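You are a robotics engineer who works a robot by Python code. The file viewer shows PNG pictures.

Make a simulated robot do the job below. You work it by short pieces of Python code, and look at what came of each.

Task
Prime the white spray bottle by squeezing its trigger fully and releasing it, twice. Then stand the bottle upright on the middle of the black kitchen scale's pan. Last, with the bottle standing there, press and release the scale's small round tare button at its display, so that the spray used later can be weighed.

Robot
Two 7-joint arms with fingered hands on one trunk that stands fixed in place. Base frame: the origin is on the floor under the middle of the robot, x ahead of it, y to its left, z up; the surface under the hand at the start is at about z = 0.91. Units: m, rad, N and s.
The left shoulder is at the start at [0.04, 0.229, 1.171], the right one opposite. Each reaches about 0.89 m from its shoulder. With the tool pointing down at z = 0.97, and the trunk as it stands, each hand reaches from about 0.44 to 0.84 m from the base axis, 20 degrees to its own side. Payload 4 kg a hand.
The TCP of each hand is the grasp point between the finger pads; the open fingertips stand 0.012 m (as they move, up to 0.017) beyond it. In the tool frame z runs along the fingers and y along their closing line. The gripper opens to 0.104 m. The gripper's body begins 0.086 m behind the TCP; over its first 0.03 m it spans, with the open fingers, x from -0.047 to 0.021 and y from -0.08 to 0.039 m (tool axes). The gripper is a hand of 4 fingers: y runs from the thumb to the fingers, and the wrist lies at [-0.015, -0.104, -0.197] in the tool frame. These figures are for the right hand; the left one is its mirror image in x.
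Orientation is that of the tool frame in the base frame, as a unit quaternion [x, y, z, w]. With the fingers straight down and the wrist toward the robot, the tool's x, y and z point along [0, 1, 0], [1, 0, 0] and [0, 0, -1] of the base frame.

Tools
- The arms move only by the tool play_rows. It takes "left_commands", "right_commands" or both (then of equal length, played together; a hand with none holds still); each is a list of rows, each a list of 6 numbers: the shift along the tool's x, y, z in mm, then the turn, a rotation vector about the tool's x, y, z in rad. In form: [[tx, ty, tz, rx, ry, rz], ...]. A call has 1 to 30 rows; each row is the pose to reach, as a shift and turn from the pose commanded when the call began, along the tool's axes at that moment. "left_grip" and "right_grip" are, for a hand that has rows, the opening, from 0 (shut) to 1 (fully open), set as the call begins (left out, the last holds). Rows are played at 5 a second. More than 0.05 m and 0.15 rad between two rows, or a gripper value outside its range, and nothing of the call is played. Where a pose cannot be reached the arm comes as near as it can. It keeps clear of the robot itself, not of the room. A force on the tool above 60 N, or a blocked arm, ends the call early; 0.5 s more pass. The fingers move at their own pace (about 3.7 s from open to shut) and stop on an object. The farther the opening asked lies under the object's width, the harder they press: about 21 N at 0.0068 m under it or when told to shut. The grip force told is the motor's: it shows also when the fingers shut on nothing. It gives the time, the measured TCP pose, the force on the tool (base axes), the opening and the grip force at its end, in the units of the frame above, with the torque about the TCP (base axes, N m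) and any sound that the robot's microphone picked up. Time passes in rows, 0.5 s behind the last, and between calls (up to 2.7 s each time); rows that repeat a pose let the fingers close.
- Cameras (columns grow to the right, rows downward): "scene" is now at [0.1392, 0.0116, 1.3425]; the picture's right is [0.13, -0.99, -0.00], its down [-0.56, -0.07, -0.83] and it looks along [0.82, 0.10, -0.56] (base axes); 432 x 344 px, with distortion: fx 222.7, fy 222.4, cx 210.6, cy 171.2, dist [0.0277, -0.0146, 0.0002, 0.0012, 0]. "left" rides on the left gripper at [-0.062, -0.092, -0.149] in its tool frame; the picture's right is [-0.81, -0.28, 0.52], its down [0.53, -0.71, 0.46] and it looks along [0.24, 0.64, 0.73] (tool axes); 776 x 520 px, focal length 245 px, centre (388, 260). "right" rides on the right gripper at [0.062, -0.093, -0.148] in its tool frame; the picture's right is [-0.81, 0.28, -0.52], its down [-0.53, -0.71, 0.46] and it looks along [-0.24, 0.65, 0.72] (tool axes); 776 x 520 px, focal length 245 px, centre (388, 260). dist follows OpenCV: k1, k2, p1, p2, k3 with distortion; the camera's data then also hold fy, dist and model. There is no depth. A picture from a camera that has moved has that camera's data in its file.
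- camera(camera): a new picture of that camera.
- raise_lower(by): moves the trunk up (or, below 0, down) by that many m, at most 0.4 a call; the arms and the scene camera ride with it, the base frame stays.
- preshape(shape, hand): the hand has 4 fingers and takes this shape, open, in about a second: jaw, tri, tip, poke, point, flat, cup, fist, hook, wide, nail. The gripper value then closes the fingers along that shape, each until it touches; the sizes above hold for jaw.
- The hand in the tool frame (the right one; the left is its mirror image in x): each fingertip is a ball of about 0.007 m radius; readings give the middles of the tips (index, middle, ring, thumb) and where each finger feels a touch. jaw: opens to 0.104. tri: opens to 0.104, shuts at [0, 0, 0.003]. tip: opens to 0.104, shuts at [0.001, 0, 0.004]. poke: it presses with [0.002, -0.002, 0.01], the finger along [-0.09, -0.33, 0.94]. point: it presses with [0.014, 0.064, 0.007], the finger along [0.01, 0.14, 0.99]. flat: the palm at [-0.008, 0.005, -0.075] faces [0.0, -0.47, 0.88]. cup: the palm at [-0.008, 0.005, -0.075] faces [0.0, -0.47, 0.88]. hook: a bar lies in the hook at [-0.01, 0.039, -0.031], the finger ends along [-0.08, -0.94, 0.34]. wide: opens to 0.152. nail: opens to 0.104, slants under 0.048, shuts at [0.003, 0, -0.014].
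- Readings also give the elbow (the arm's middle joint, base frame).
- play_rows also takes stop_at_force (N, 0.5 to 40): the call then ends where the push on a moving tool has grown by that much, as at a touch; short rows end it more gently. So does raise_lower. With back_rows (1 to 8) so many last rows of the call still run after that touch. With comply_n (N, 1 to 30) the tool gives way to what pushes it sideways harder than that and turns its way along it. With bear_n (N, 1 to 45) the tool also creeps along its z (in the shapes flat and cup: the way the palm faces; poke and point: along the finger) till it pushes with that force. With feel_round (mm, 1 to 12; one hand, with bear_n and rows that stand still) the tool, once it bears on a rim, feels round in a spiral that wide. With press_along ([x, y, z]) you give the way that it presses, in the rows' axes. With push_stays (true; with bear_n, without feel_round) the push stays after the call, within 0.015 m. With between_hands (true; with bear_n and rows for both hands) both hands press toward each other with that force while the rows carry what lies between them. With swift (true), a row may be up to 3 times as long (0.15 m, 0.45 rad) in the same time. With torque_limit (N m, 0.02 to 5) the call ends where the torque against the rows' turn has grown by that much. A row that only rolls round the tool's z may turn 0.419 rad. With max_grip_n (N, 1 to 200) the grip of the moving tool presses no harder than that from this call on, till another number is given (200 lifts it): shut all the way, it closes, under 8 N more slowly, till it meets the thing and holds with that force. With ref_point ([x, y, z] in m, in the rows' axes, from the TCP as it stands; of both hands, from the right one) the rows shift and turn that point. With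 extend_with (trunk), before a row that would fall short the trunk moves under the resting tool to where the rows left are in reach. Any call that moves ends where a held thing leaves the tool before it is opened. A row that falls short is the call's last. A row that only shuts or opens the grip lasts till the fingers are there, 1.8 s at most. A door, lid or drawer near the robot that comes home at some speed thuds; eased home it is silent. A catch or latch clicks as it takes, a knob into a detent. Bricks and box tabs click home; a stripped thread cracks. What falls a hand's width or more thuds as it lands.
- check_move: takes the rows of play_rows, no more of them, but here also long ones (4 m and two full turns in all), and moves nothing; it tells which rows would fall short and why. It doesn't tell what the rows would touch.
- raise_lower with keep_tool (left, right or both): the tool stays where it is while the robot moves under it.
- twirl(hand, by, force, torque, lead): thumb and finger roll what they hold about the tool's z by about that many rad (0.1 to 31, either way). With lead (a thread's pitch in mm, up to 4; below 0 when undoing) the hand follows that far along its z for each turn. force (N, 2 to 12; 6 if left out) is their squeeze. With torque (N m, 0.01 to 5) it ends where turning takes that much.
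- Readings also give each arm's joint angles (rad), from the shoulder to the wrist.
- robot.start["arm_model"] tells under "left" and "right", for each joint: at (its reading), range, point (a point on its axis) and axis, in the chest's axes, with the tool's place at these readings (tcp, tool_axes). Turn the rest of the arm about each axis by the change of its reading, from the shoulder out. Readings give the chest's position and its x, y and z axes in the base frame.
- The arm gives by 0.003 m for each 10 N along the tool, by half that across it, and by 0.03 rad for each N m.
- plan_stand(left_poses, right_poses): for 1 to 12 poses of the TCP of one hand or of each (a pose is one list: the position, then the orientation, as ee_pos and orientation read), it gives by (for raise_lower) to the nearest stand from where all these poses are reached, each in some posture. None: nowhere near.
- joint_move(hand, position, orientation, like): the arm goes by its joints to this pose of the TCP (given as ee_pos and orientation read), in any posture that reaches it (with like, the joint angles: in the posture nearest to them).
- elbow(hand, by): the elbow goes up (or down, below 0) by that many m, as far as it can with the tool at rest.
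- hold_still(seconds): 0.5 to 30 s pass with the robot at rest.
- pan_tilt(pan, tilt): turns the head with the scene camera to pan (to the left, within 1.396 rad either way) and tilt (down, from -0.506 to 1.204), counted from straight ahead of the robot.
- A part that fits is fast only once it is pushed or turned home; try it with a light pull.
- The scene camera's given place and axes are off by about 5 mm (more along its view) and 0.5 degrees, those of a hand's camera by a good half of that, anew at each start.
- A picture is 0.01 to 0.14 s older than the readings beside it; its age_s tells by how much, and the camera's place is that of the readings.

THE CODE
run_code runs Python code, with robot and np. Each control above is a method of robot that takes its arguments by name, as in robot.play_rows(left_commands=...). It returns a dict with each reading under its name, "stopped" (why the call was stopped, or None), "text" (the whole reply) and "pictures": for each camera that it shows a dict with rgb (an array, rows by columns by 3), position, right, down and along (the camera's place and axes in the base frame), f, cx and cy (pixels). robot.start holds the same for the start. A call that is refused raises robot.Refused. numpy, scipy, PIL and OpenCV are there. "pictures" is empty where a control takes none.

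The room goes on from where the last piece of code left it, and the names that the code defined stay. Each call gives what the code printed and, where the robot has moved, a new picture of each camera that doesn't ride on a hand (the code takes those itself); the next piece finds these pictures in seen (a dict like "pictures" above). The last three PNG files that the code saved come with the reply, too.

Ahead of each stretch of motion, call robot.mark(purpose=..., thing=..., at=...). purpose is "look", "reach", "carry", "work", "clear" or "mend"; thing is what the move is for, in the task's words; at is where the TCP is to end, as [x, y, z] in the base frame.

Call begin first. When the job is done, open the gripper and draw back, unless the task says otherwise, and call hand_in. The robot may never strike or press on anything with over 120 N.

Request:
begin()

```text
The code runs in /workdir/runs/start0.
clock: 0.0
left_ee_pos: [0.4996, 0.4014, 1.2594]
left_orientation: [0.707, 0.707, 0.001, 0.0]
left_wrist_force: [-0.1, 0.8, -0.2]
left_ft_torque: [0.01, -0.04, 0.0]
left_width: 0.1035
left_gripper_force: 0.0
left_shape: jaw
left_fingertips: [[-0.0057, 0.0576, 0.0029], [0.0109, 0.0593, 0.0037], [0.028, 0.0609, -0.0008], [-0.0007, -0.0592, 0.0014]]
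left_joint angles: [-0.185, 2.093, 0.646, 1.695, 1.887, -1.278, 0.436]
left_elbow: [0.0969, 0.5196, 1.3512]
right_ee_pos: [0.4927, -0.1063, 1.1826]
right_orientation: [0.708, 0.706, -0.002, 0.001]
right_wrist_force: [0.0, 1.1, 1.1]
right_ft_torque: [-0.04, -0.03, -0.02]
right_width: 0.1036
right_gripper_force: 0.1
right_shape: jaw
right_fingertips: [[0.0062, 0.0588, 0.0027], [-0.0108, 0.0585, 0.0036], [-0.0282, 0.0591, -0.0001], [0.0005, -0.0589, 0.0026]]
right_joint angles: [1.773, 0.607, -1.122, 2.005, -1.848, 1.878, -1.871]
right_elbow: [0.3329, -0.4015, 1.2456]
trunk travel left (down, up): [-0.377, 0.13]
chest position: [0.0165, 0.0003, 1.1706]
chest axes: [[0.9999, 0.0, -0.0135], [0.0, 1.0, 0.0], [0.0135, 0.0, 0.9999]]
head pan, tilt: [0.126, 0.586]
at 0 s; pictures: scene
```

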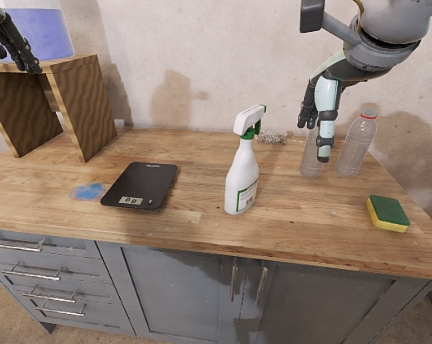

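```python
from PIL import Image
import cv2, json
print(robot.start.keys())
print(robot.start['arm_model'])
def save(p,name,scale=1,crop=None):
    im=Image.fromarray(p['rgb'])
    if crop: im=im.crop(crop)
    im=im.resize((int(im.width*scale),int(im.height*scale)),Image.LANCZOS)
    im.save(name)
P={}
for c in ['scene','left','right']:
    r=robot.camera(camera=c)
    P[c]=r['pictures'][c]
    print(c,{k:v for k,v in P[c].items() if k!='rgb'})
save(P['scene'],'s.png',3)
save(P['left'],'l.png',1.6)
save(P['right'],'r.png',1.6)
```

```text
dict_keys(['stopped', 'text', 'clock', 'left_ee_pos', 'left_orientation', 'left_wrist_force', 'left_ft_torque', 'left_width', 'left_gripper_force', 'left_shape', 'left_fingertips', 'left_joint angles', 'left_elbow', 'right_ee_pos', 'right_orientation', 'right_wrist_force', 'right_ft_torque', 'right_width', 'right_gripper_force', 'right_shape', 'right_fingertips', 'right_joint angles', 'right_elbow', 'trunk travel left (down, up)', 'chest position', 'chest axes', 'head pan, tilt', 'pictures', 'arm_model'])
{'left': {'at': [-0.18466, 2.09265, 0.64542, 1.69454, 1.886, -1.27688, 0.43616], 'range': [[-1.15192, 2.96706], [-0.40143, 2.56563], [-2.56563, 2.56563], [0.03491, 2.51327], [-2.86234, 2.86234], [-2.00713, 2.00713], [-3.00197, 3.00197]], 'point': [[0.0242, 0.1579, 0.0007], [0.0242, 0.2289, 0.0007], [0.033, 0.3185, 0.0515], [0.0801, 0.5184, 0.1814], [0.1726, 0.5026, 0.2294], [0.3569, 0.4158, 0.2968], [0.3912, 0.4159, 0.2538]], 'axis': [[0.0, -1.0, 0.0], [0.9854, 0.0, -0.1703], [-0.0849, -0.8669, -0.4912], [0.4748, 0.3982, -0.7848], [-0.8588, 0.4046, -0.3143], [-0.3301, -0.9061, -0.2645], [-0.6239, -0.0009, 0.7815]], 'slides': [False, False, False, False, False, False, False], 'tcp': [0.4668, 0.401, 0.1026], 'tool_axes': [[0.0, 1.0, 0.0011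], [0.9996, 0.0, 0.0279], [0.0279, 0.0011, -0.9996]]}, 'right': {'at': [1.77256, 0.60737, -1.12137, 2.00591, -1.84883, 1.8778, -1.87152], 'range': [[-1.15192, 2.96706], [-0.40143, 2.56563], [-2.56563, 2.56563], [0.03491, 2.51327], [-2.86234, 2.86234], [-2.00713, 2.00713], [-3.00197, 3.00197]], 'point': [[0.0242, -0.1579, 0.0007], [0.0242, -0.2289, 0.0007], [0.1071, -0.2879, 0.0188], [0.313, -0.4031, 0.0773], [0.3438, -0.3173, 0.1305], [0.3509, -0.1218, 0.2185], [0.3852, -0.122, 0.1756]], 'axis': [[0.0, -1.0, 0.0], [0.2135, 0.0, -0.9769], [0.8022, -0.5707, 0.1753], [-0.4345, -0.3567, 0.827], [0.0332, 0.9112, 0.4105], [-0.7462, 0.2959, -0.5964], [0.6238, -0.0022, -0.7816]], 'slides': [False, False, False, False, False, False, False], 'tcp': [0.4608, -0.1073, 0.0242], 'tool_axes': [[0.0012, 1.0, -0.0019], [0.9996, -0.0011, 0.0278], [0.0278, -0.002, -0.9996]]}}
scene {'position': array([0.1392, 0.0116, 1.3425]), 'right': array([ 0.1256, -0.9921, -0.0017]), 'down': array([-0.56  , -0.0695, -0.8256]), 'along': array([ 0.8189,  0.1046, -0.5643]), 'f': 222.7, 'cx': 210.6, 'cy': 171.2, 'fy': 222.4, 'dist': array([ 0.0277, -0.0146,  0.0002,  0.0012,  0.    ]), 'model': 'radial', 'age_s': 0.094}
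left {'position': array([0.4086, 0.3396, 1.4085]), 'right': array([-0.2737, -0.8096, -0.5192]), 'down': array([-0.7128,  0.5332, -0.4558]), 'along': array([ 0.6458,  0.2454, -0.723 ]), 'f': 245.4, 'cx': 388.0, 'cy': 260.0, 'age_s': 0.079}
right {'position': array([ 0.3996, -0.0446,  1.3303]), 'right': array([ 0.2748, -0.8096,  0.5188]), 'down': array([-0.7134, -0.5334, -0.4545]), 'along': array([ 0.6446, -0.2451, -0.7242]), 'f': 245.4, 'cx': 388.0, 'cy': 260.0, 'age_s': 0.086}
at 0 s; pictures: s.png, l.png, r.png
```

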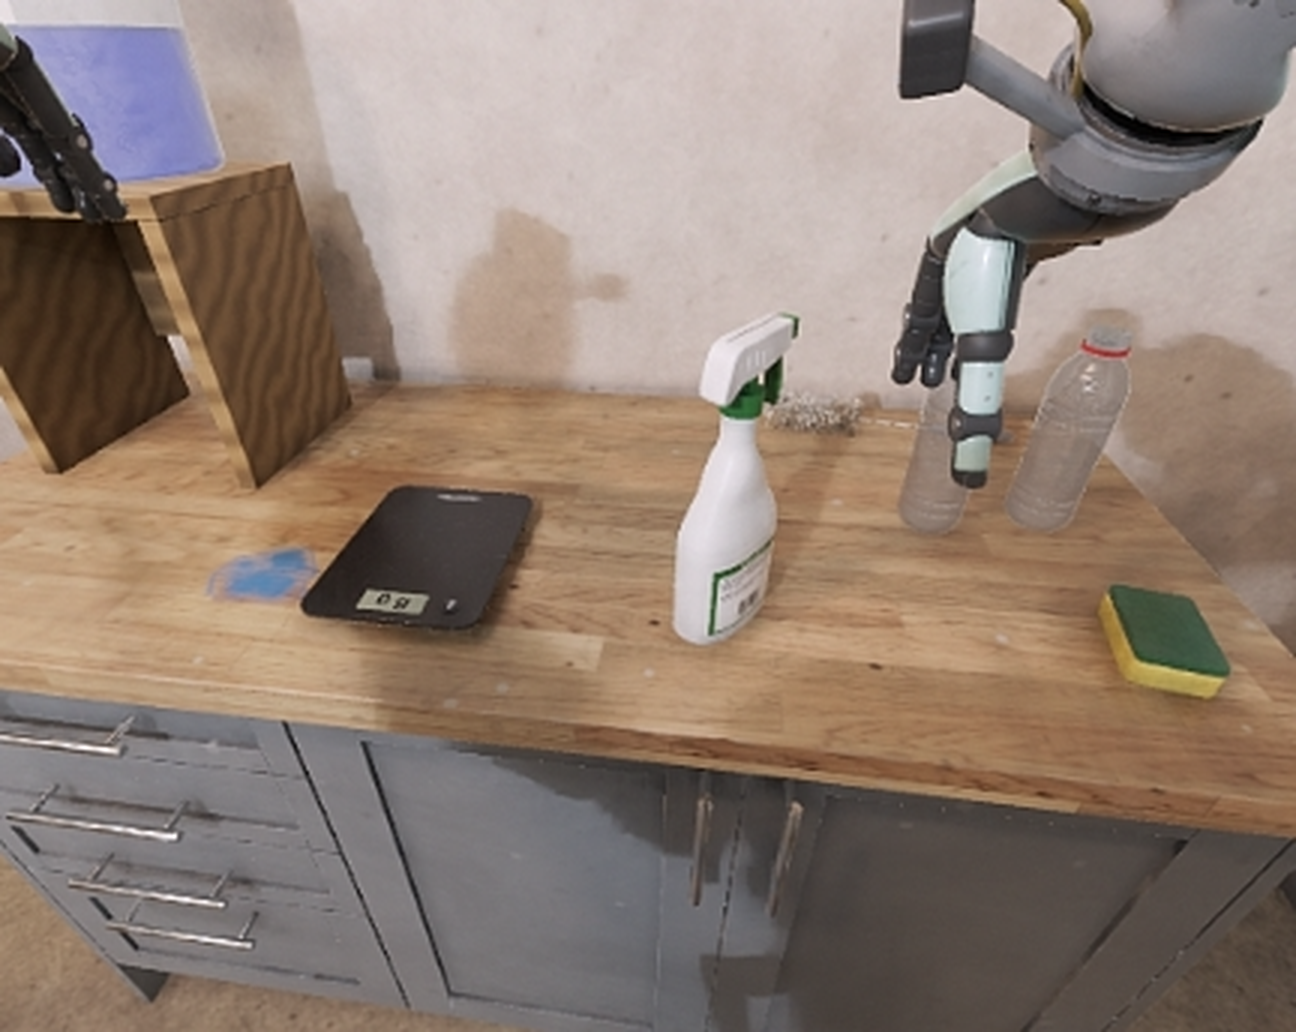

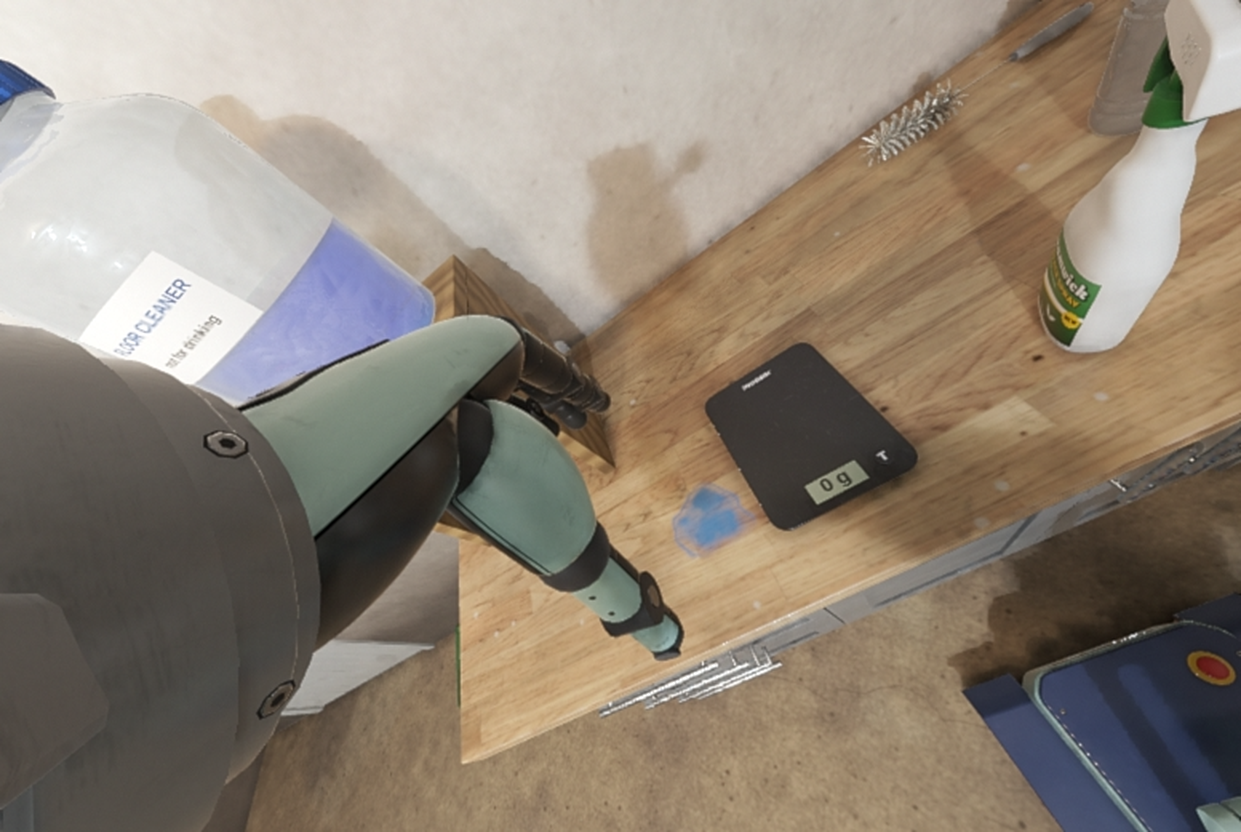

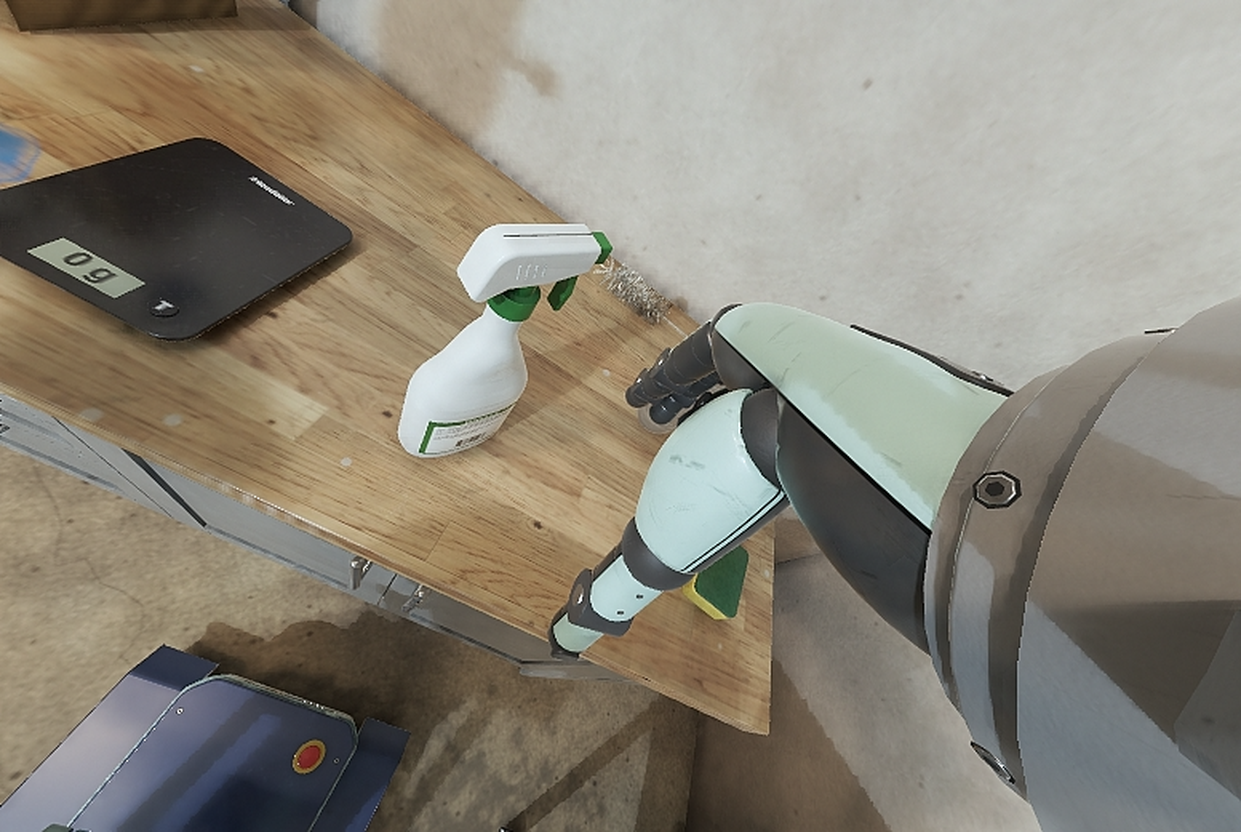

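```python
from PIL import ImageDraw
from scipy.spatial.transform import Rotation as Rot
def avg(c,n=6):
    ps=[robot.camera(camera=c)['pictures'][c] for _ in range(n)]
    p=dict(ps[-1]); p['rgb']=np.mean([q['rgb'].astype(float) for q in ps],0).round().astype(np.uint8); return p
for c in P: P[c]=avg(c)
def zoom(p,name,crop,scale,step=10,pts=None,lines=None,gamma=1.0):
    rgb=p['rgb']
    if gamma!=1: rgb=(255*(rgb/255.)**gamma).astype(np.uint8)
    im=Image.fromarray(rgb).crop(crop)
    im=im.resize((int(im.width*scale),int(im.height*scale)),Image.BICUBIC)
    d=ImageDraw.Draw(im)
    T=lambda u,v:((u-crop[0]+.5)*scale,(v-crop[1]+.5)*scale)
    for u in range((crop[0]//step+1)*step,crop[2],step):
        x=T(u,0)[0]; d.line([(x,0),(x,8)],fill='red'); d.text((x+2,8),str(u),fill='red')
        for v in range((crop[1]//step+1)*step,crop[3],step):
            y=T(0,v)[1]; d.ellipse([x-1,y-1,x+1,y+1],fill='red')
    for v in range((crop[1]//step+1)*step,crop[3],step):
        y=T(0,v)[1]; d.line([(0,y),(8,y)],fill='red'); d.text((10,y-5),str(v),fill='red')
    if pts is not None:
        for X in pts:
            x,y=T(*proj(p,X)); d.ellipse([x-3,y-3,x+3,y+3],outline='blue',fill='cyan')
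    if lines is not None:
        for L in lines:
            d.line([T(*proj(p,X)) for X in L],fill='magenta')
    im.save(name); return im
def ray(p,u,v):
    if 'dist' in p:
        K=np.array([[p['f'],0,p['cx']],[0,p['fy'],p['cy']],[0,0,1]])
        x,y=cv2.undistortPoints(np.array([[[u,v]]],float),K,np.array(p['dist'],float))[0,0]
    else: x,y=(u-p['cx'])/p['f'],(v-p['cy'])/p['f']
    d=p['along']+x*p['right']+y*p['down']; return np.array(p['position']),d/np.linalg.norm(d)
def proj(p,X):
    d=np.array(X,float)-p['position']; c=np.array([d@p['right'],d@p['down'],d@p['along']])
    if 'dist' in p:
        K=np.array([[p['f'],0,p['cx']],[0,p['fy'],p['cy']],[0,0,1]])
        return cv2.projectPoints(c[None],np.zeros(3),np.zeros(3),K,np.array(p['dist'],float))[0][0,0]
    return np.array([p['cx']+p['f']*c[0]/c[2],p['cy']+p['f']*c[1]/c[2]])
def onz(p,u,v,z):
    o,d=ray(p,u,v); return o+d*(z-o[2])/d[2]
def tri(*obs):
    A=np.zeros((3,3));b=np.zeros(3)
    for p,u,v in obs:
        o,d=ray(p,u,v);M=np.eye(3)-np.outer(d,d);A+=M;b+=M@o
    X=np.linalg.solve(A,b)
    return X,[np.round(proj(p,X)-[u,v],1) for p,u,v in obs]
np.set_printoptions(precision=4,suppress=True)
zoom(P['scene'],'s.png',(205,95,295,225),8)
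zoom(P['left'],'l.png',(630,0,776,230),5)
zoom(P['right'],'r.png',(240,125,400,295),7)
```

```text
at 0 s; pictures: s.png, l.png, r.png
```

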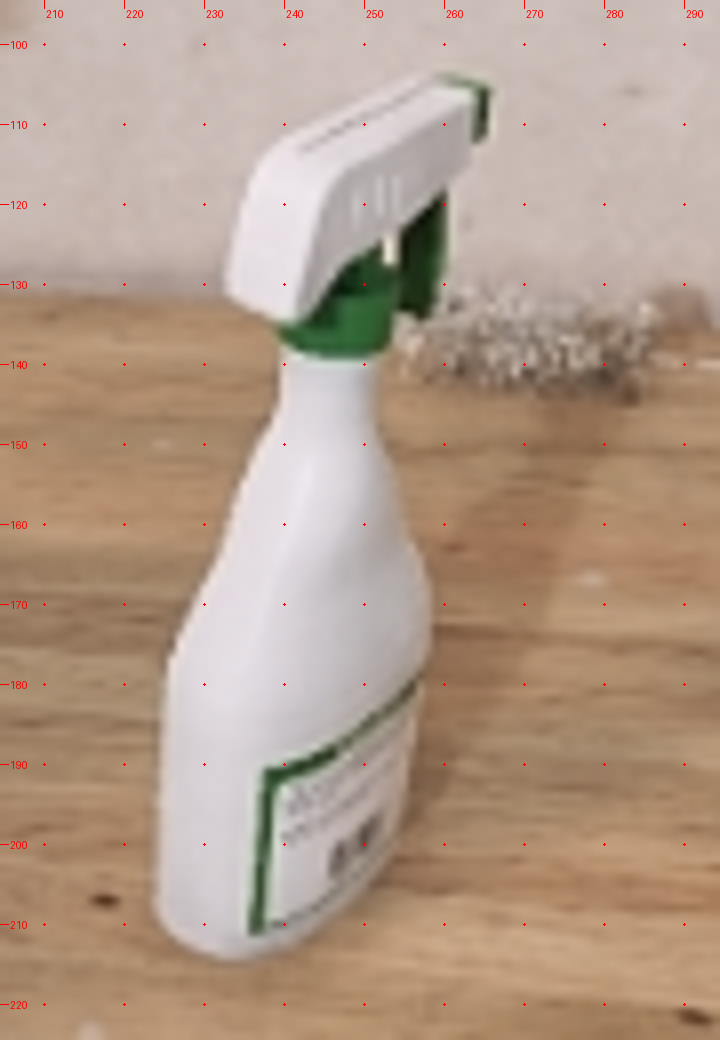

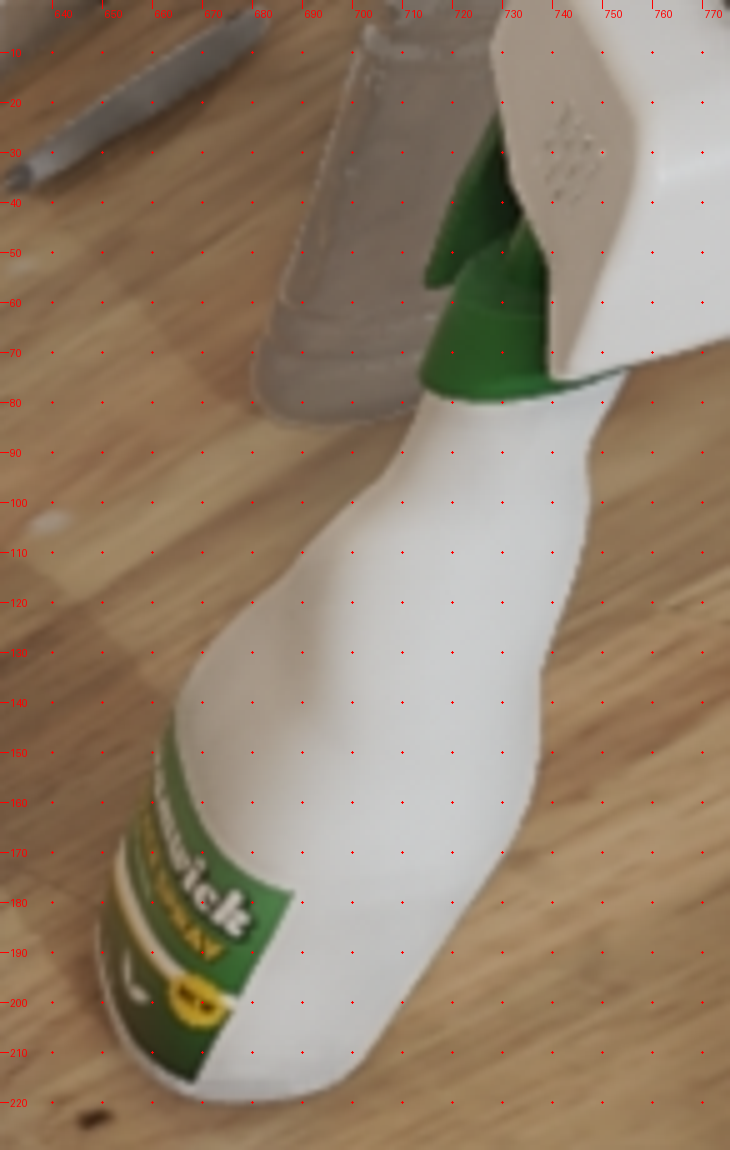

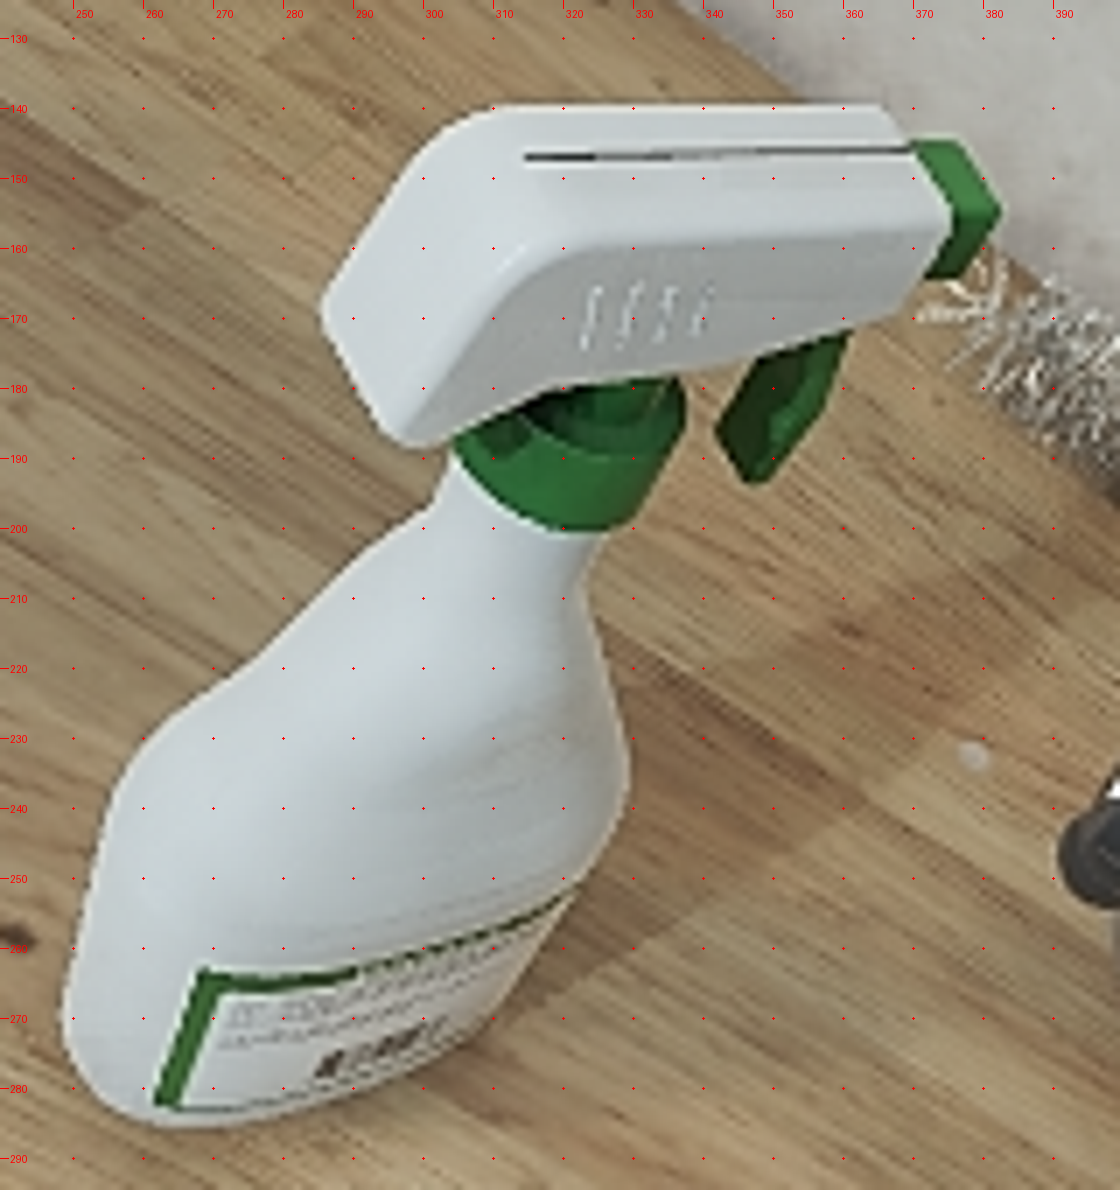

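```python
S,L,R=P['scene'],P['left'],P['right']
F={'knot':[(S,217.5,207),(L,648.5,223),(R,241.5,258)],
'spot':[(S,278.5,167),(L,639,104),(R,378.5,232.5)],
'trigL':[(S,254.5,132.5),(L,715,57),(R,342,186)],
'trigR':[(S,258.3,134),(R,348,193.3)],
'rearL':[(S,232.7,131),(L,741,75.5),(R,285.5,169)],
'rearR':[(S,241.5,135),(R,298,188)],
'seam0':[(S,242,113.5),(R,314.5,147)],
'seam1':[(S,259.8,105),(R,369.5,146)],
'noz':[(S,266,105.7),(R,382.5,154.5)],
'lab0':[(S,237.3,190.7),(R,268,262.7)],
'lab1':[(S,235.5,211),(R,261.5,282)]}
for k,v in F.items(): print(k,*tri(*v))
zoom(S,'s.png',(90,150,190,220),10,gamma=.7)
zoom(L,'l.png',(430,205,585,340),7,gamma=.7)
zoom(R,'r.png',(0,75,235,225),5,gamma=.7)
```

```text
knot [0.599  0.0524 0.9077] [array([-0.5, -0.7]), array([0.2, 1.1]), array([1.3, 0.8])]
spot [ 0.8378 -0.1428  0.9026] [array([-0.8, -0.6]), array([-0.4,  0.5]), array([0.7, 1.3])]
trigL [ 0.6584 -0.0271  1.1105] [array([-1.9, -0.3]), array([ 0.9, -0.5]), array([2.4, 2.2])]
trigR [ 0.6516 -0.0375  1.111 ] [array([-1.2, -0.6]), array([1.4, 2.3])]
rearL [0.5959 0.0242 1.1396] [array([-1.5, -0.3]), array([ 1.4, -0.2]), array([2.8, 1.9])]
rearR [0.5829 0.0038 1.1382] [array([-1.1, -0.7]), array([1.5, 2.7])]
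seam0 [0.5937 0.0062 1.182 ] [array([-1.1, -1. ]), array([1.4, 3.5])]
seam1 [ 0.6474 -0.0315  1.1844] [array([-1.5, -1.1]), array([1.4, 4.1])]
noz [ 0.6624 -0.0472  1.178 ] [array([-1.4, -0.8]), array([1.4, 3.2])]
lab0 [0.571  0.0027 0.9933] [array([-0.9, -0.4]), array([1.2, 1.4])]
lab1 [0.5723 0.0026 0.9226] [array([-0.7, -0.3]), array([0.9, 0.9])]
at 0 s; pictures: s.png, l.png, r.png
```

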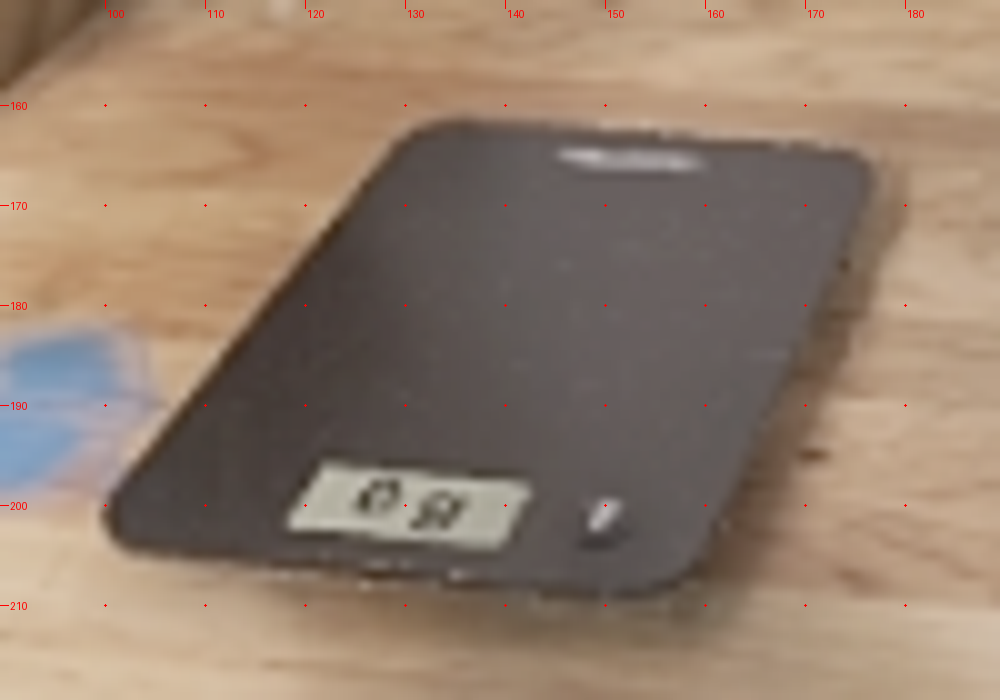

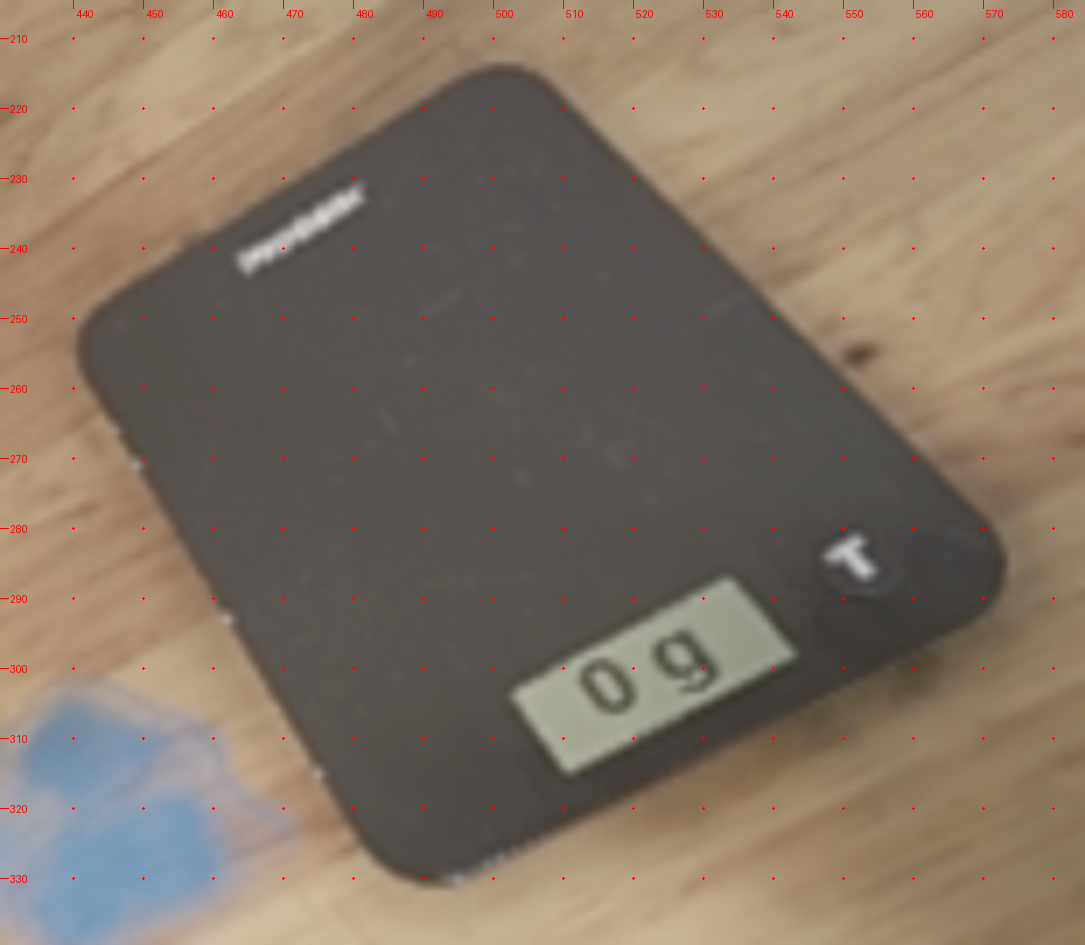

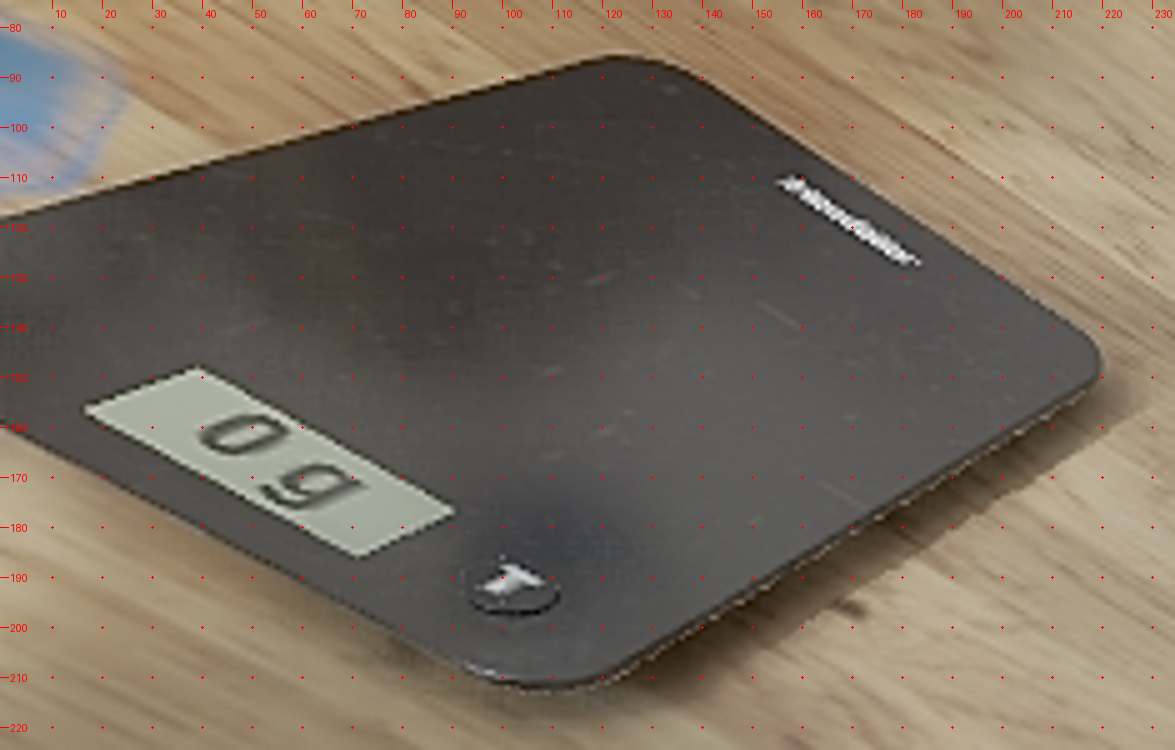

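```python
F.update({'d0':[(S,121.7,195.5),(L,502.3,303.7),(R,39,148)],
'd1':[(S,142.7,197.8),(L,533.8,286.7),(R,91,177)],
'd2':[(S,139.7,204.6),(L,543.6,298),(R,71.5,186.2)],
'd3':[(S,117.8,202.2),(L,510.7,315.4),(R,16,156.5)],
'T':[(S,149.8,201),(L,551.7,284.5),(R,101.5,190.7)],
'logo':[(S,152.3,165.4),(L,472.3,237.3),(R,169.7,119)],
'knot2':[(S,170.7,195),(L,552.3,255.2),(R,169.5,196)]})
from scipy.optimize import least_squares
def adj(p,x):
    q=dict(p); Rm=Rot.from_rotvec(x[3:]).as_matrix()
    q['position']=p['position']+x[:3]
    for k in ['right','down','along']: q[k]=Rm@p[k]
    return q
keys=list(F); cams=[S,L,R]
def ci(p): return [i for i,c in enumerate(cams) if c is p][0]
def res(x):
    cs=[adj(c,x[6*i:6*i+6]) for i,c in enumerate(cams)]; r=[]
    for j,k in enumerate(keys):
        X=x[18+3*j:21+3*j]; w=1/1.2 if k.startswith(('trig','rear')) else 1/.4
        for p,u,v in F[k]: r+=list((proj(cs[ci(p)],X)-[u,v])*w)
    for i in range(3):
        s=1 if i==0 else .55
        r+=list(x[6*i:6*i+3]/(.004*s))+list(x[6*i+3:6*i+6]/(.007*s))
    z=[x[20+3*keys.index(k)] for k in ['knot','spot','knot2']]
    r+=[(z[0]-z[1])/.0005,(z[0]-z[2])/.0005]
    return r
x0=np.r_[np.zeros(18),np.concatenate([tri(*F[k])[0] for k in keys])]
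sol=least_squares(res,x0,x_scale=.01); x=sol.x
print(x[:18].reshape(3,6),sol.cost)
PT={k:x[18+3*j:21+3*j] for j,k in enumerate(keys)}
for k in PT: print(k,PT[k])
S2,L2,R2=[adj(c,x[6*i:6*i+6]) for i,c in enumerate(cams)]
camx=x[:18].reshape(3,6)
zs=np.mean([PT[k][2] for k in ['d0','d1','d2','d3','logo']])
def ortho(p,o,a,b,ra,rb,px=0.0003,name=None,gamma=1,g=0.02):
    A=np.arange(ra[0],ra[1],px);B=np.arange(rb[1],rb[0],-px)
    X=np.array(o)+A[None,:,None]*np.array(a)+B[:,None,None]*np.array(b)
    d=X-p['position']; x_=d@p['right']/(d@p['along']); y_=d@p['down']/(d@p['along'])
    if 'dist' in p:
        k=p['dist'];r2=x_**2+y_**2;s=1+k[0]*r2+k[1]*r2**2
        x_,y_=x_*s+2*k[2]*x_*y_+k[3]*(r2+2*x_**2),y_*s+k[2]*(r2+2*y_**2)+2*k[3]*x_*y_
    im=cv2.remap(p['rgb'],(p['cx']+p['f']*x_).astype('f'),(p['cy']+p.get('fy',p['f'])*y_).astype('f'),cv2.INTER_CUBIC)
    im=Image.fromarray((255*(im/255.)**gamma).astype(np.uint8));dr=ImageDraw.Draw(im)
    for aa in np.arange(np.ceil(ra[0]/g)*g,ra[1],g):
        xx=(aa-ra[0])/px; dr.text((xx,0),'%.0f'%(aa*1000),fill='red')
        for bb in np.arange(np.ceil(rb[0]/g)*g,rb[1],g):
            yy=(rb[1]-bb)/px; dr.ellipse([xx-1.5,yy-1.5,xx+1.5,yy+1.5],fill='red'); dr.text((0,yy),'%.0f'%(bb*1000),fill='red')
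    if name: im.save(name)
    return im
ortho(L2,[0,0,zs],[1,0,0],[0,1,0],(.52,.82),(.14,.42),name='l.png',gamma=.7)
dd=PT['seam1']-PT['seam0']; ang=np.arctan2(dd[1],dd[0]); print(np.degrees(ang))
U=np.array([np.cos(ang),np.sin(ang),0]); V=np.array([-U[1],U[0],0]); Z=np.array([0,0,1.])
o=PT['seam0']*[1,1,0]
ims=[ortho(p,o,U,Z,(-.06,.11),(.88,1.22),px=.00035) for p in (S2,L2,R2)]
Image.fromarray(np.hstack([np.array(i) for i in ims])).save('r.png')
```

```text
[[ 0.0046  0.0025 -0.0008 -0.0071 -0.0035  0.0067]
 [-0.0019  0.0007  0.0009 -0.0023  0.     -0.0021]
 [ 0.0005 -0.0014 -0.0006  0.0027  0.0001 -0.0013]] 9.20352583033916
knot [0.5968 0.0527 0.9132]
spot [ 0.8285 -0.1376  0.9131]
trigL [ 0.6547 -0.0248  1.1142]
trigR [ 0.6496 -0.0357  1.1143]
rearL [0.5937 0.025  1.1419]
rearR [0.584  0.0051 1.1392]
seam0 [0.5979 0.0081 1.1811]
seam1 [ 0.6519 -0.0294  1.1841]
noz [ 0.664  -0.0453  1.1788]
lab0 [0.5692 0.0034 0.9991]
lab1 [0.5699 0.003  0.9306]
d0 [0.5857 0.3218 0.9307]
d1 [0.5855 0.2603 0.9309]
d2 [0.5608 0.2599 0.9306]
d3 [0.561  0.3214 0.9299]
T [0.5739 0.2357 0.9336]
logo [0.7509 0.2927 0.9306]
knot2 [0.6293 0.195  0.9132]
-34.702072329492985
at 0 s; pictures: l.png, r.png
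```

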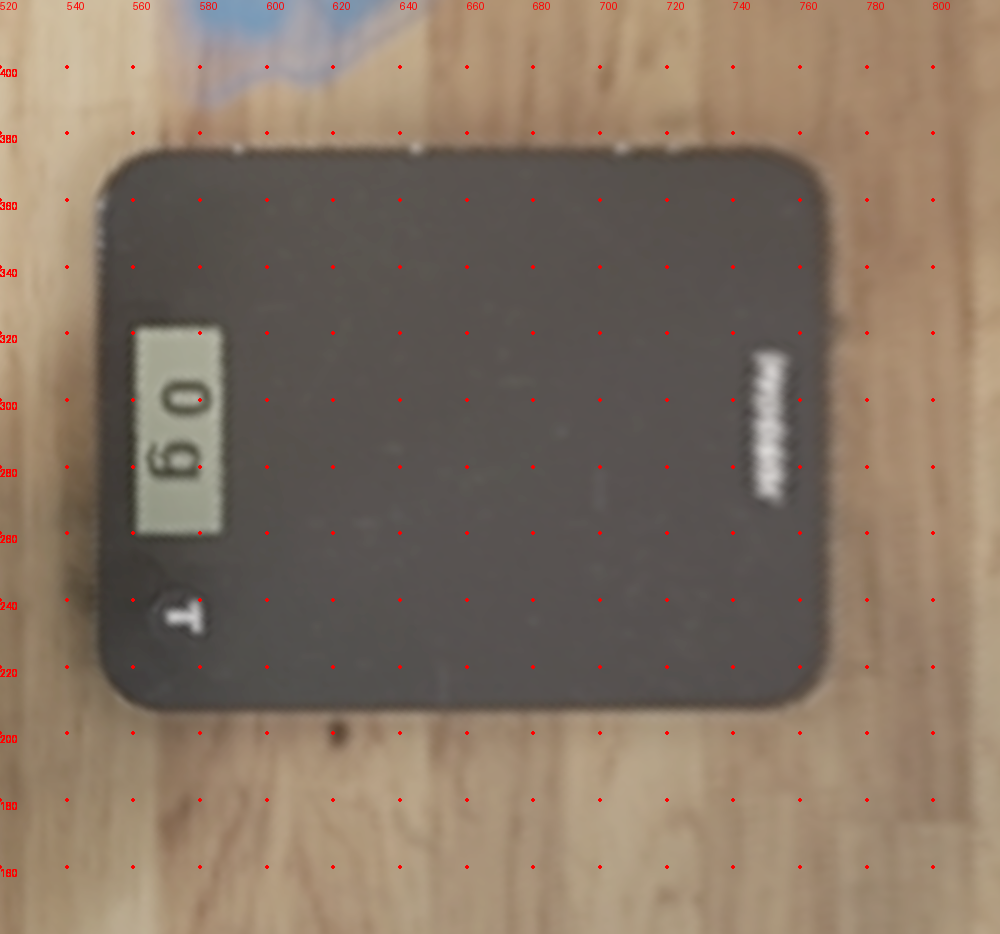

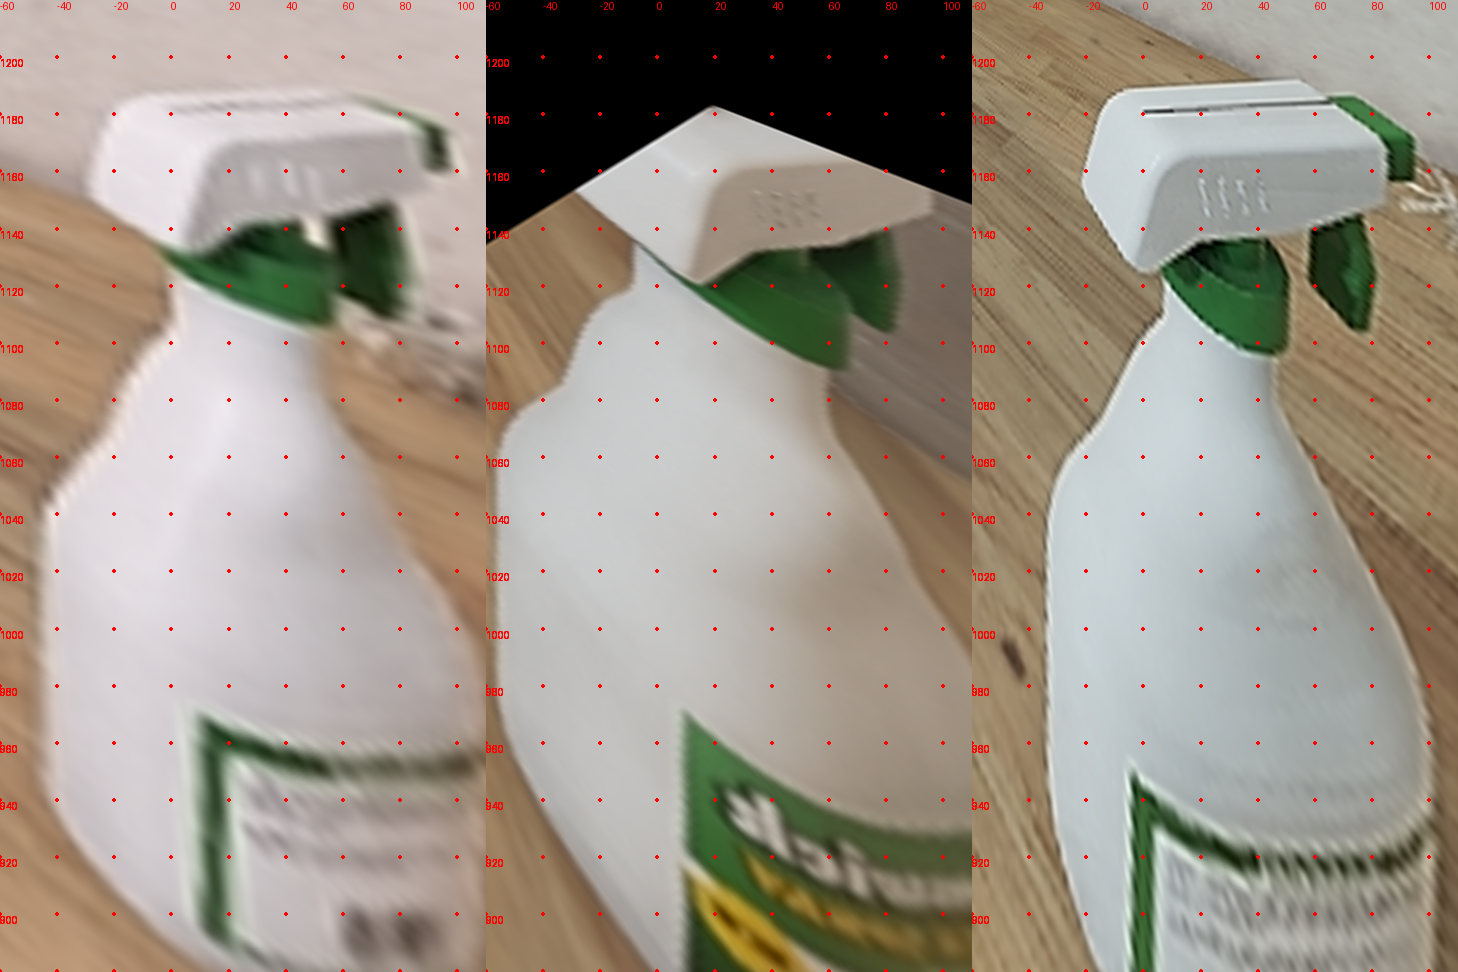

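```python
sil={0:[(239.5,140),(239,145),(236,152),(233,160),(229.5,168),(226,175),(224.7,185),(224.2,197),(224,207),(226,212),(233,214.5),(241,212.5),(249,207),(254,199.5),(255.7,190),(257.5,180),(258.4,171),(257,164),(254.5,157),(252,149),(251.5,141)],
1:[(714,79),(710,88),(705,96),(695,105),(685,116),(673,127),(665,140),(660,153),(654,168),(649,182),(649.5,196),(653,206),(660,215),(668,219),(680,220.3),(692,219),(700,214),(708,202),(720,184),(730,171),(736,160),(738,147),(738,135),(743,120),(747.5,103),(747,91),(750,83),(755,74)],
2:[(248.5,268),(250.5,257),(253,247),(255.5,239),(260,231),(267,225.5),(275,220),(283,212),(292,203),(301,197),(304.5,190),(325,200.5),(323,208),(324.5,215),(327.5,225),(329.5,234),(327.5,243),(322,251),(316,260),(310,269),(305,273.5),(295,278.5),(280,284),(267,286),(257,283),(250.5,276)]}
C2=[S2,L2,R2]; zt=.9132
rays=[ray(C2[i],*q) for i in sil for q in sil[i]]
zk=zt+np.array([0,.008,.09,.11,.13,.15,.17,.185,.21])
zz=np.linspace(zk[0],zk[-1],400)
def prof(x):
    a=np.r_[x[3]-.005,x[3],x[3],x[4:8],x[8],x[8]]; b=np.r_[x[9]-.005,x[9],x[9],x[10:14],x[8],x[8]]; c=np.r_[0,0,0,x[14:18],x[18],x[18]]
    return a,b,c
def rs(x):
    a,b,c=[np.interp(zz,zk,q) for q in prof(x)]
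    u_=np.array([np.cos(x[2]),np.sin(x[2])]);v_=np.array([-u_[1],u_[0]]);r=[]
    for o_,d in rays:
        X=o_[:2]+d[:2]*((zz-o_[2])/d[2])[:,None]-x[:2]
        r.append(((np.hypot((X@u_-c)/a,X@v_/b)-1)*np.sqrt(a*b)).min()/.001)
    a,b,c=prof(x)
    return np.r_[r,np.diff(a[2:],2)/.02,np.diff(b[2:],2)/.01,np.diff(c[2:],2)/.01]
x0=np.r_[.61,0,ang,.045,.042,.035,.027,.018,.013,.028,.027,.024,.02,.016,0,0,0,0,0.]
so=least_squares(rs,x0,x_scale=.01);xb=so.x
print(so.cost,xb[:2],np.degrees(xb[2]));print(zk);print(*prof(xb),sep='\n')
BC=np.r_[xb[:2],0]
for k in ['trigL','trigR','rearL','rearR','seam0','seam1','noz','lab0']: print(k,(PT[k]-BC)@U,(PT[k]-BC)@V,PT[k][2])
print('edge',onz(S2,100,236,zt),onz(S2,300,259,zt))
print('stand',onz(S2,84,163,zt),onz(S2,117,135,zt),onz(S2,18,158,zt), tri((S2,96,54),(L2,284,160)))
print('bottles',onz(S2,311,172,zt),onz(S2,346,170,zt),'wall',onz(S2,200,131,zt))
```

```text
25.322223368812125 [ 0.6182 -0.0067] -35.19129479116058
[0.9132 0.9212 1.0032 1.0232 1.0432 1.0632 1.0832 1.0982 1.1232]
[0.052  0.057  0.057  0.0543 0.0417 0.0297 0.0195 0.0134 0.0134]
[0.0266 0.0316 0.0316 0.0296 0.0238 0.0226 0.0182 0.0134 0.0134]
[ 0.      0.      0.     -0.001  -0.0007 -0.0001 -0.0014 -0.0011 -0.0011]
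trigL 0.040318482542828625 0.005933636115808186 1.114152952169958
trigR 0.0423483944970989 -0.005954284202003331 1.1143445822946094
rearL -0.0382371912886929 0.012185782276299552 1.1418953027561503
rearR -0.034819721331721135 -0.00967227382797609 1.1391603537997246
seam0 -0.02508930135053045 0.0006171182676431457 1.1810683363990493
seam1 0.04061475048897616 0.0006171182676431437 1.184078139653769
noz 0.05961994116638481 -0.0056549551984927835 1.178796908249768
lab0 -0.046043524800645906 -0.019523437356111777 0.9990990384827381
edge [0.4601 0.3192 0.9132] [ 0.4614 -0.1406  0.9132]
stand [0.7571 0.5502 0.9132] [0.995  0.5458 0.9132] [0.7552 0.8076 0.9132] (array([0.9895, 0.544 , 1.2335]), [array([-0. ,  0.1]), array([-0. , -0.1])])
bottles [ 0.8122 -0.2435  0.9132] [ 0.8418 -0.3647  0.9132] wall [1.0924 0.1879 0.9132]
at 0 s; pictures: none, as the robot has not moved
```

```python
from scipy.spatial.transform import Slerp
ang=np.radians(-35); U=np.array([np.cos(ang),np.sin(ang),0]); V=np.array([-U[1],U[0],0])
st=robot.start
cmd={h:(np.array(st[h+'_ee_pos'],float),Rot.from_quat(st[h+'_orientation'])) for h in ['left','right']}
def frame(x,y,z): return Rot.from_matrix(np.array([x,y,z]).T)
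RR=frame(Z,U,V); RL=frame(-Z,V,U)
def torows(h,poses):
    p0,r0=cmd[h]
    return [[float(a) for a in np.r_[r0.inv().apply(p-p0)*1000,(r0.inv()*r).as_rotvec()]] for p,r in poses]
def ease(n,k=.25):
    t=np.linspace(0,1,1001); v=np.minimum(1,np.minimum(t,1-t)/k); s=np.cumsum(v); s=(s-s[0])/(s[-1]-s[0])
    return np.interp(np.arange(1,n+1)/n,t,s)
def bez(ps,s):
    ps=[np.array(p,float) for p in ps]
    while len(ps)>1: ps=[a+(b-a)*s for a,b in zip(ps,ps[1:])]
    return ps[0]
def path(h,ctrl,r1,n,rspan=(0,1)):
    p0,r0=cmd[h]; r1=r0 if r1 is None else r1
    sl=Slerp([0,1],Rot.concatenate([r0,r1]))
    return [(bez([p0]+list(ctrl),s),sl(np.clip((s-rspan[0])/(rspan[1]-rspan[0]),0,1))) for s in ease(n)]
def steps(h,poses):
    q=[cmd[h]]+poses
    return max(np.linalg.norm(a[0]-b[0]) for a,b in zip(q,q[1:])),max((a[1].inv()*b[1]).magnitude() for a,b in zip(q,q[1:]))
def check(**hp):
    for h in hp: print(h,steps(h,hp[h]))
    print(robot.check_move(**{h+'_commands':torows(h,hp[h]) for h in hp})['text'])
def play(left=None,right=None,show=True,**kw):
    global last
    hp={h:p for h,p in (('left',left),('right',right)) if p is not None}
    last=r=robot.play_rows(**{h+'_commands':torows(h,hp[h]) for h in hp},**kw)
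    for h in hp:
        m=(np.array(r[h+'_ee_pos'],float),Rot.from_quat(r[h+'_orientation']))
        cmd[h]=m if r['stopped'] else hp[h][-1]
        print(h,'err mm',(m[0]-hp[h][-1][0])*1000,'rad',(m[1]*hp[h][-1][1].inv()).as_rotvec())
    if show: print(r['text'])
    return r
GL=BC-0.002*U+Z*1.0; GR=BC+0.014*U-0.003*V+Z*1.123
preL=GL-0.095*U; preR=GR-0.065*V
pl=path('left',[[.47,.2,1.06],preL-.05*U,preL],RL,20)
pr=path('right',[preR-.05*V,preR],RR,20)
check(left=pl+[(GL,RL)],right=pr+[(GR,RR)])
PL=np.array([.665,.291,1.018])
print(robot.plan_stand(left_poses=[list(np.r_[GL,RL.as_quat()]),list(np.r_[PL,RL.as_quat()])],right_poses=[list(np.r_[GR,RR.as_quat()]),list(np.r_[preR,RR.as_quat()])])['text'])
```

```text
left (np.float64(0.09500000000000001), 0.11908028846237531)
right (np.float64(0.06500000000000002), 0.1109877181260578)
left hand would fall short: row 12, 13, 14, 15, 16, 17, 18, 19, 20, 21 (row 12: joint 1, 4, 7 at its end (1 is at the shoulder); short by 0.005 m and 0.017 rad; another posture of the arm reaches the last pose; with extend_with the robot looks for a place from which the rows are in reach)
right hand would fall short: row 17, 18, 19, 20, 21 (row 17: joint 5 at its end (1 is at the shoulder); short by 0.006 m and 0.087 rad; another posture of the arm reaches the last pose; with extend_with the robot looks for a place from which the rows are in reach)
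left fingertips at the last pose, as now bent (base frame): [[0.652, 0.04, 1.007], [0.653, 0.04, 0.99], [0.651, 0.043, 0.973], [0.584, -0.056, 1.001]]
right fingertips at the last pose, as now bent (base frame): [[0.676, -0.049, 1.129], [0.677, -0.049, 1.112], [0.675, -0.052, 1.095], [0.579, 0.017, 1.123]]
by: -0.2
at 0 s; pictures: scene
```

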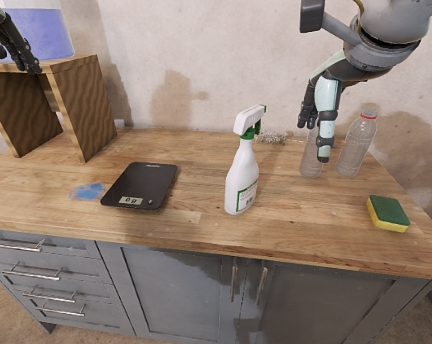

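```python
AM=st['arm_model']
chest=(np.array(st['chest position']),np.array(st['chest axes']).T)
def fk(h,q,ch=None,full=False):
    m=AM[h]; cp,cR=ch or chest
    Rm=np.eye(3);t=np.zeros(3);pts=[];axs=[]
    for i in range(7):
        a=np.array(m['axis'][i]);a=a/np.linalg.norm(a);p=np.array(m['point'][i])
        pts.append(cp+cR@(Rm@p+t));axs.append(cR@Rm@a)
        Ri=cv2.Rodrigues(a*(q[i]-m['at'][i]))[0]
        t=Rm@(p-Ri@p)+t;Rm=Rm@Ri
    P_=cp+cR@(Rm@np.array(m['tcp'])+t);R_=cR@Rm@np.array(m['tool_axes']).T
    return (P_,R_,np.array(pts),np.array(axs)) if full else (P_,R_)
for h in AM:
    o_=fk(h,st[h+'_joint angles'],full=True);print(o_[0],st[h+'_ee_pos']);print(o_[1]);print(o_[2]);print('wrist',o_[1].T@(o_[2][5]-o_[0]),o_[1].T@o_[3][6])
```

```text
[0.4843 0.4009 1.2668] [0.4996, 0.4014, 1.2594]
[[ 0.0009  0.9999  0.013 ]
 [ 1.     -0.0009  0.0012]
 [ 0.0012  0.013  -0.9999]]
[[0.0407 0.1582 1.171 ]
 [0.0407 0.2292 1.171 ]
 [0.0502 0.3188 1.2217]
 [0.0991 0.5186 1.351 ]
 [0.1922 0.5027 1.3977]
 [0.3774 0.4158 1.4626]
 [0.411  0.4158 1.4191]]
wrist [ 0.015  -0.1044 -0.1972] [-0.     -0.6018 -0.7986]
[ 0.4776 -0.1069  1.1885] [0.4927, -0.1063, 1.1826]
[[ 0.0019  0.9999  0.0132]
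 [ 1.     -0.0018 -0.002 ]
 [-0.0019  0.0132 -0.9999]]
[[ 0.0407 -0.1576  1.171 ]
 [ 0.0407 -0.2286  1.171 ]
 [ 0.1239 -0.2876  1.188 ]
 [ 0.3306 -0.4027  1.2438]
 [ 0.3621 -0.3169  1.2965]
 [ 0.3705 -0.1214  1.3844]
 [ 0.4042 -0.1216  1.341 ]]
wrist [-0.015  -0.1044 -0.1972] [0.     0.6018 0.7986]
at 0 s; pictures: none, as the robot has not moved
```

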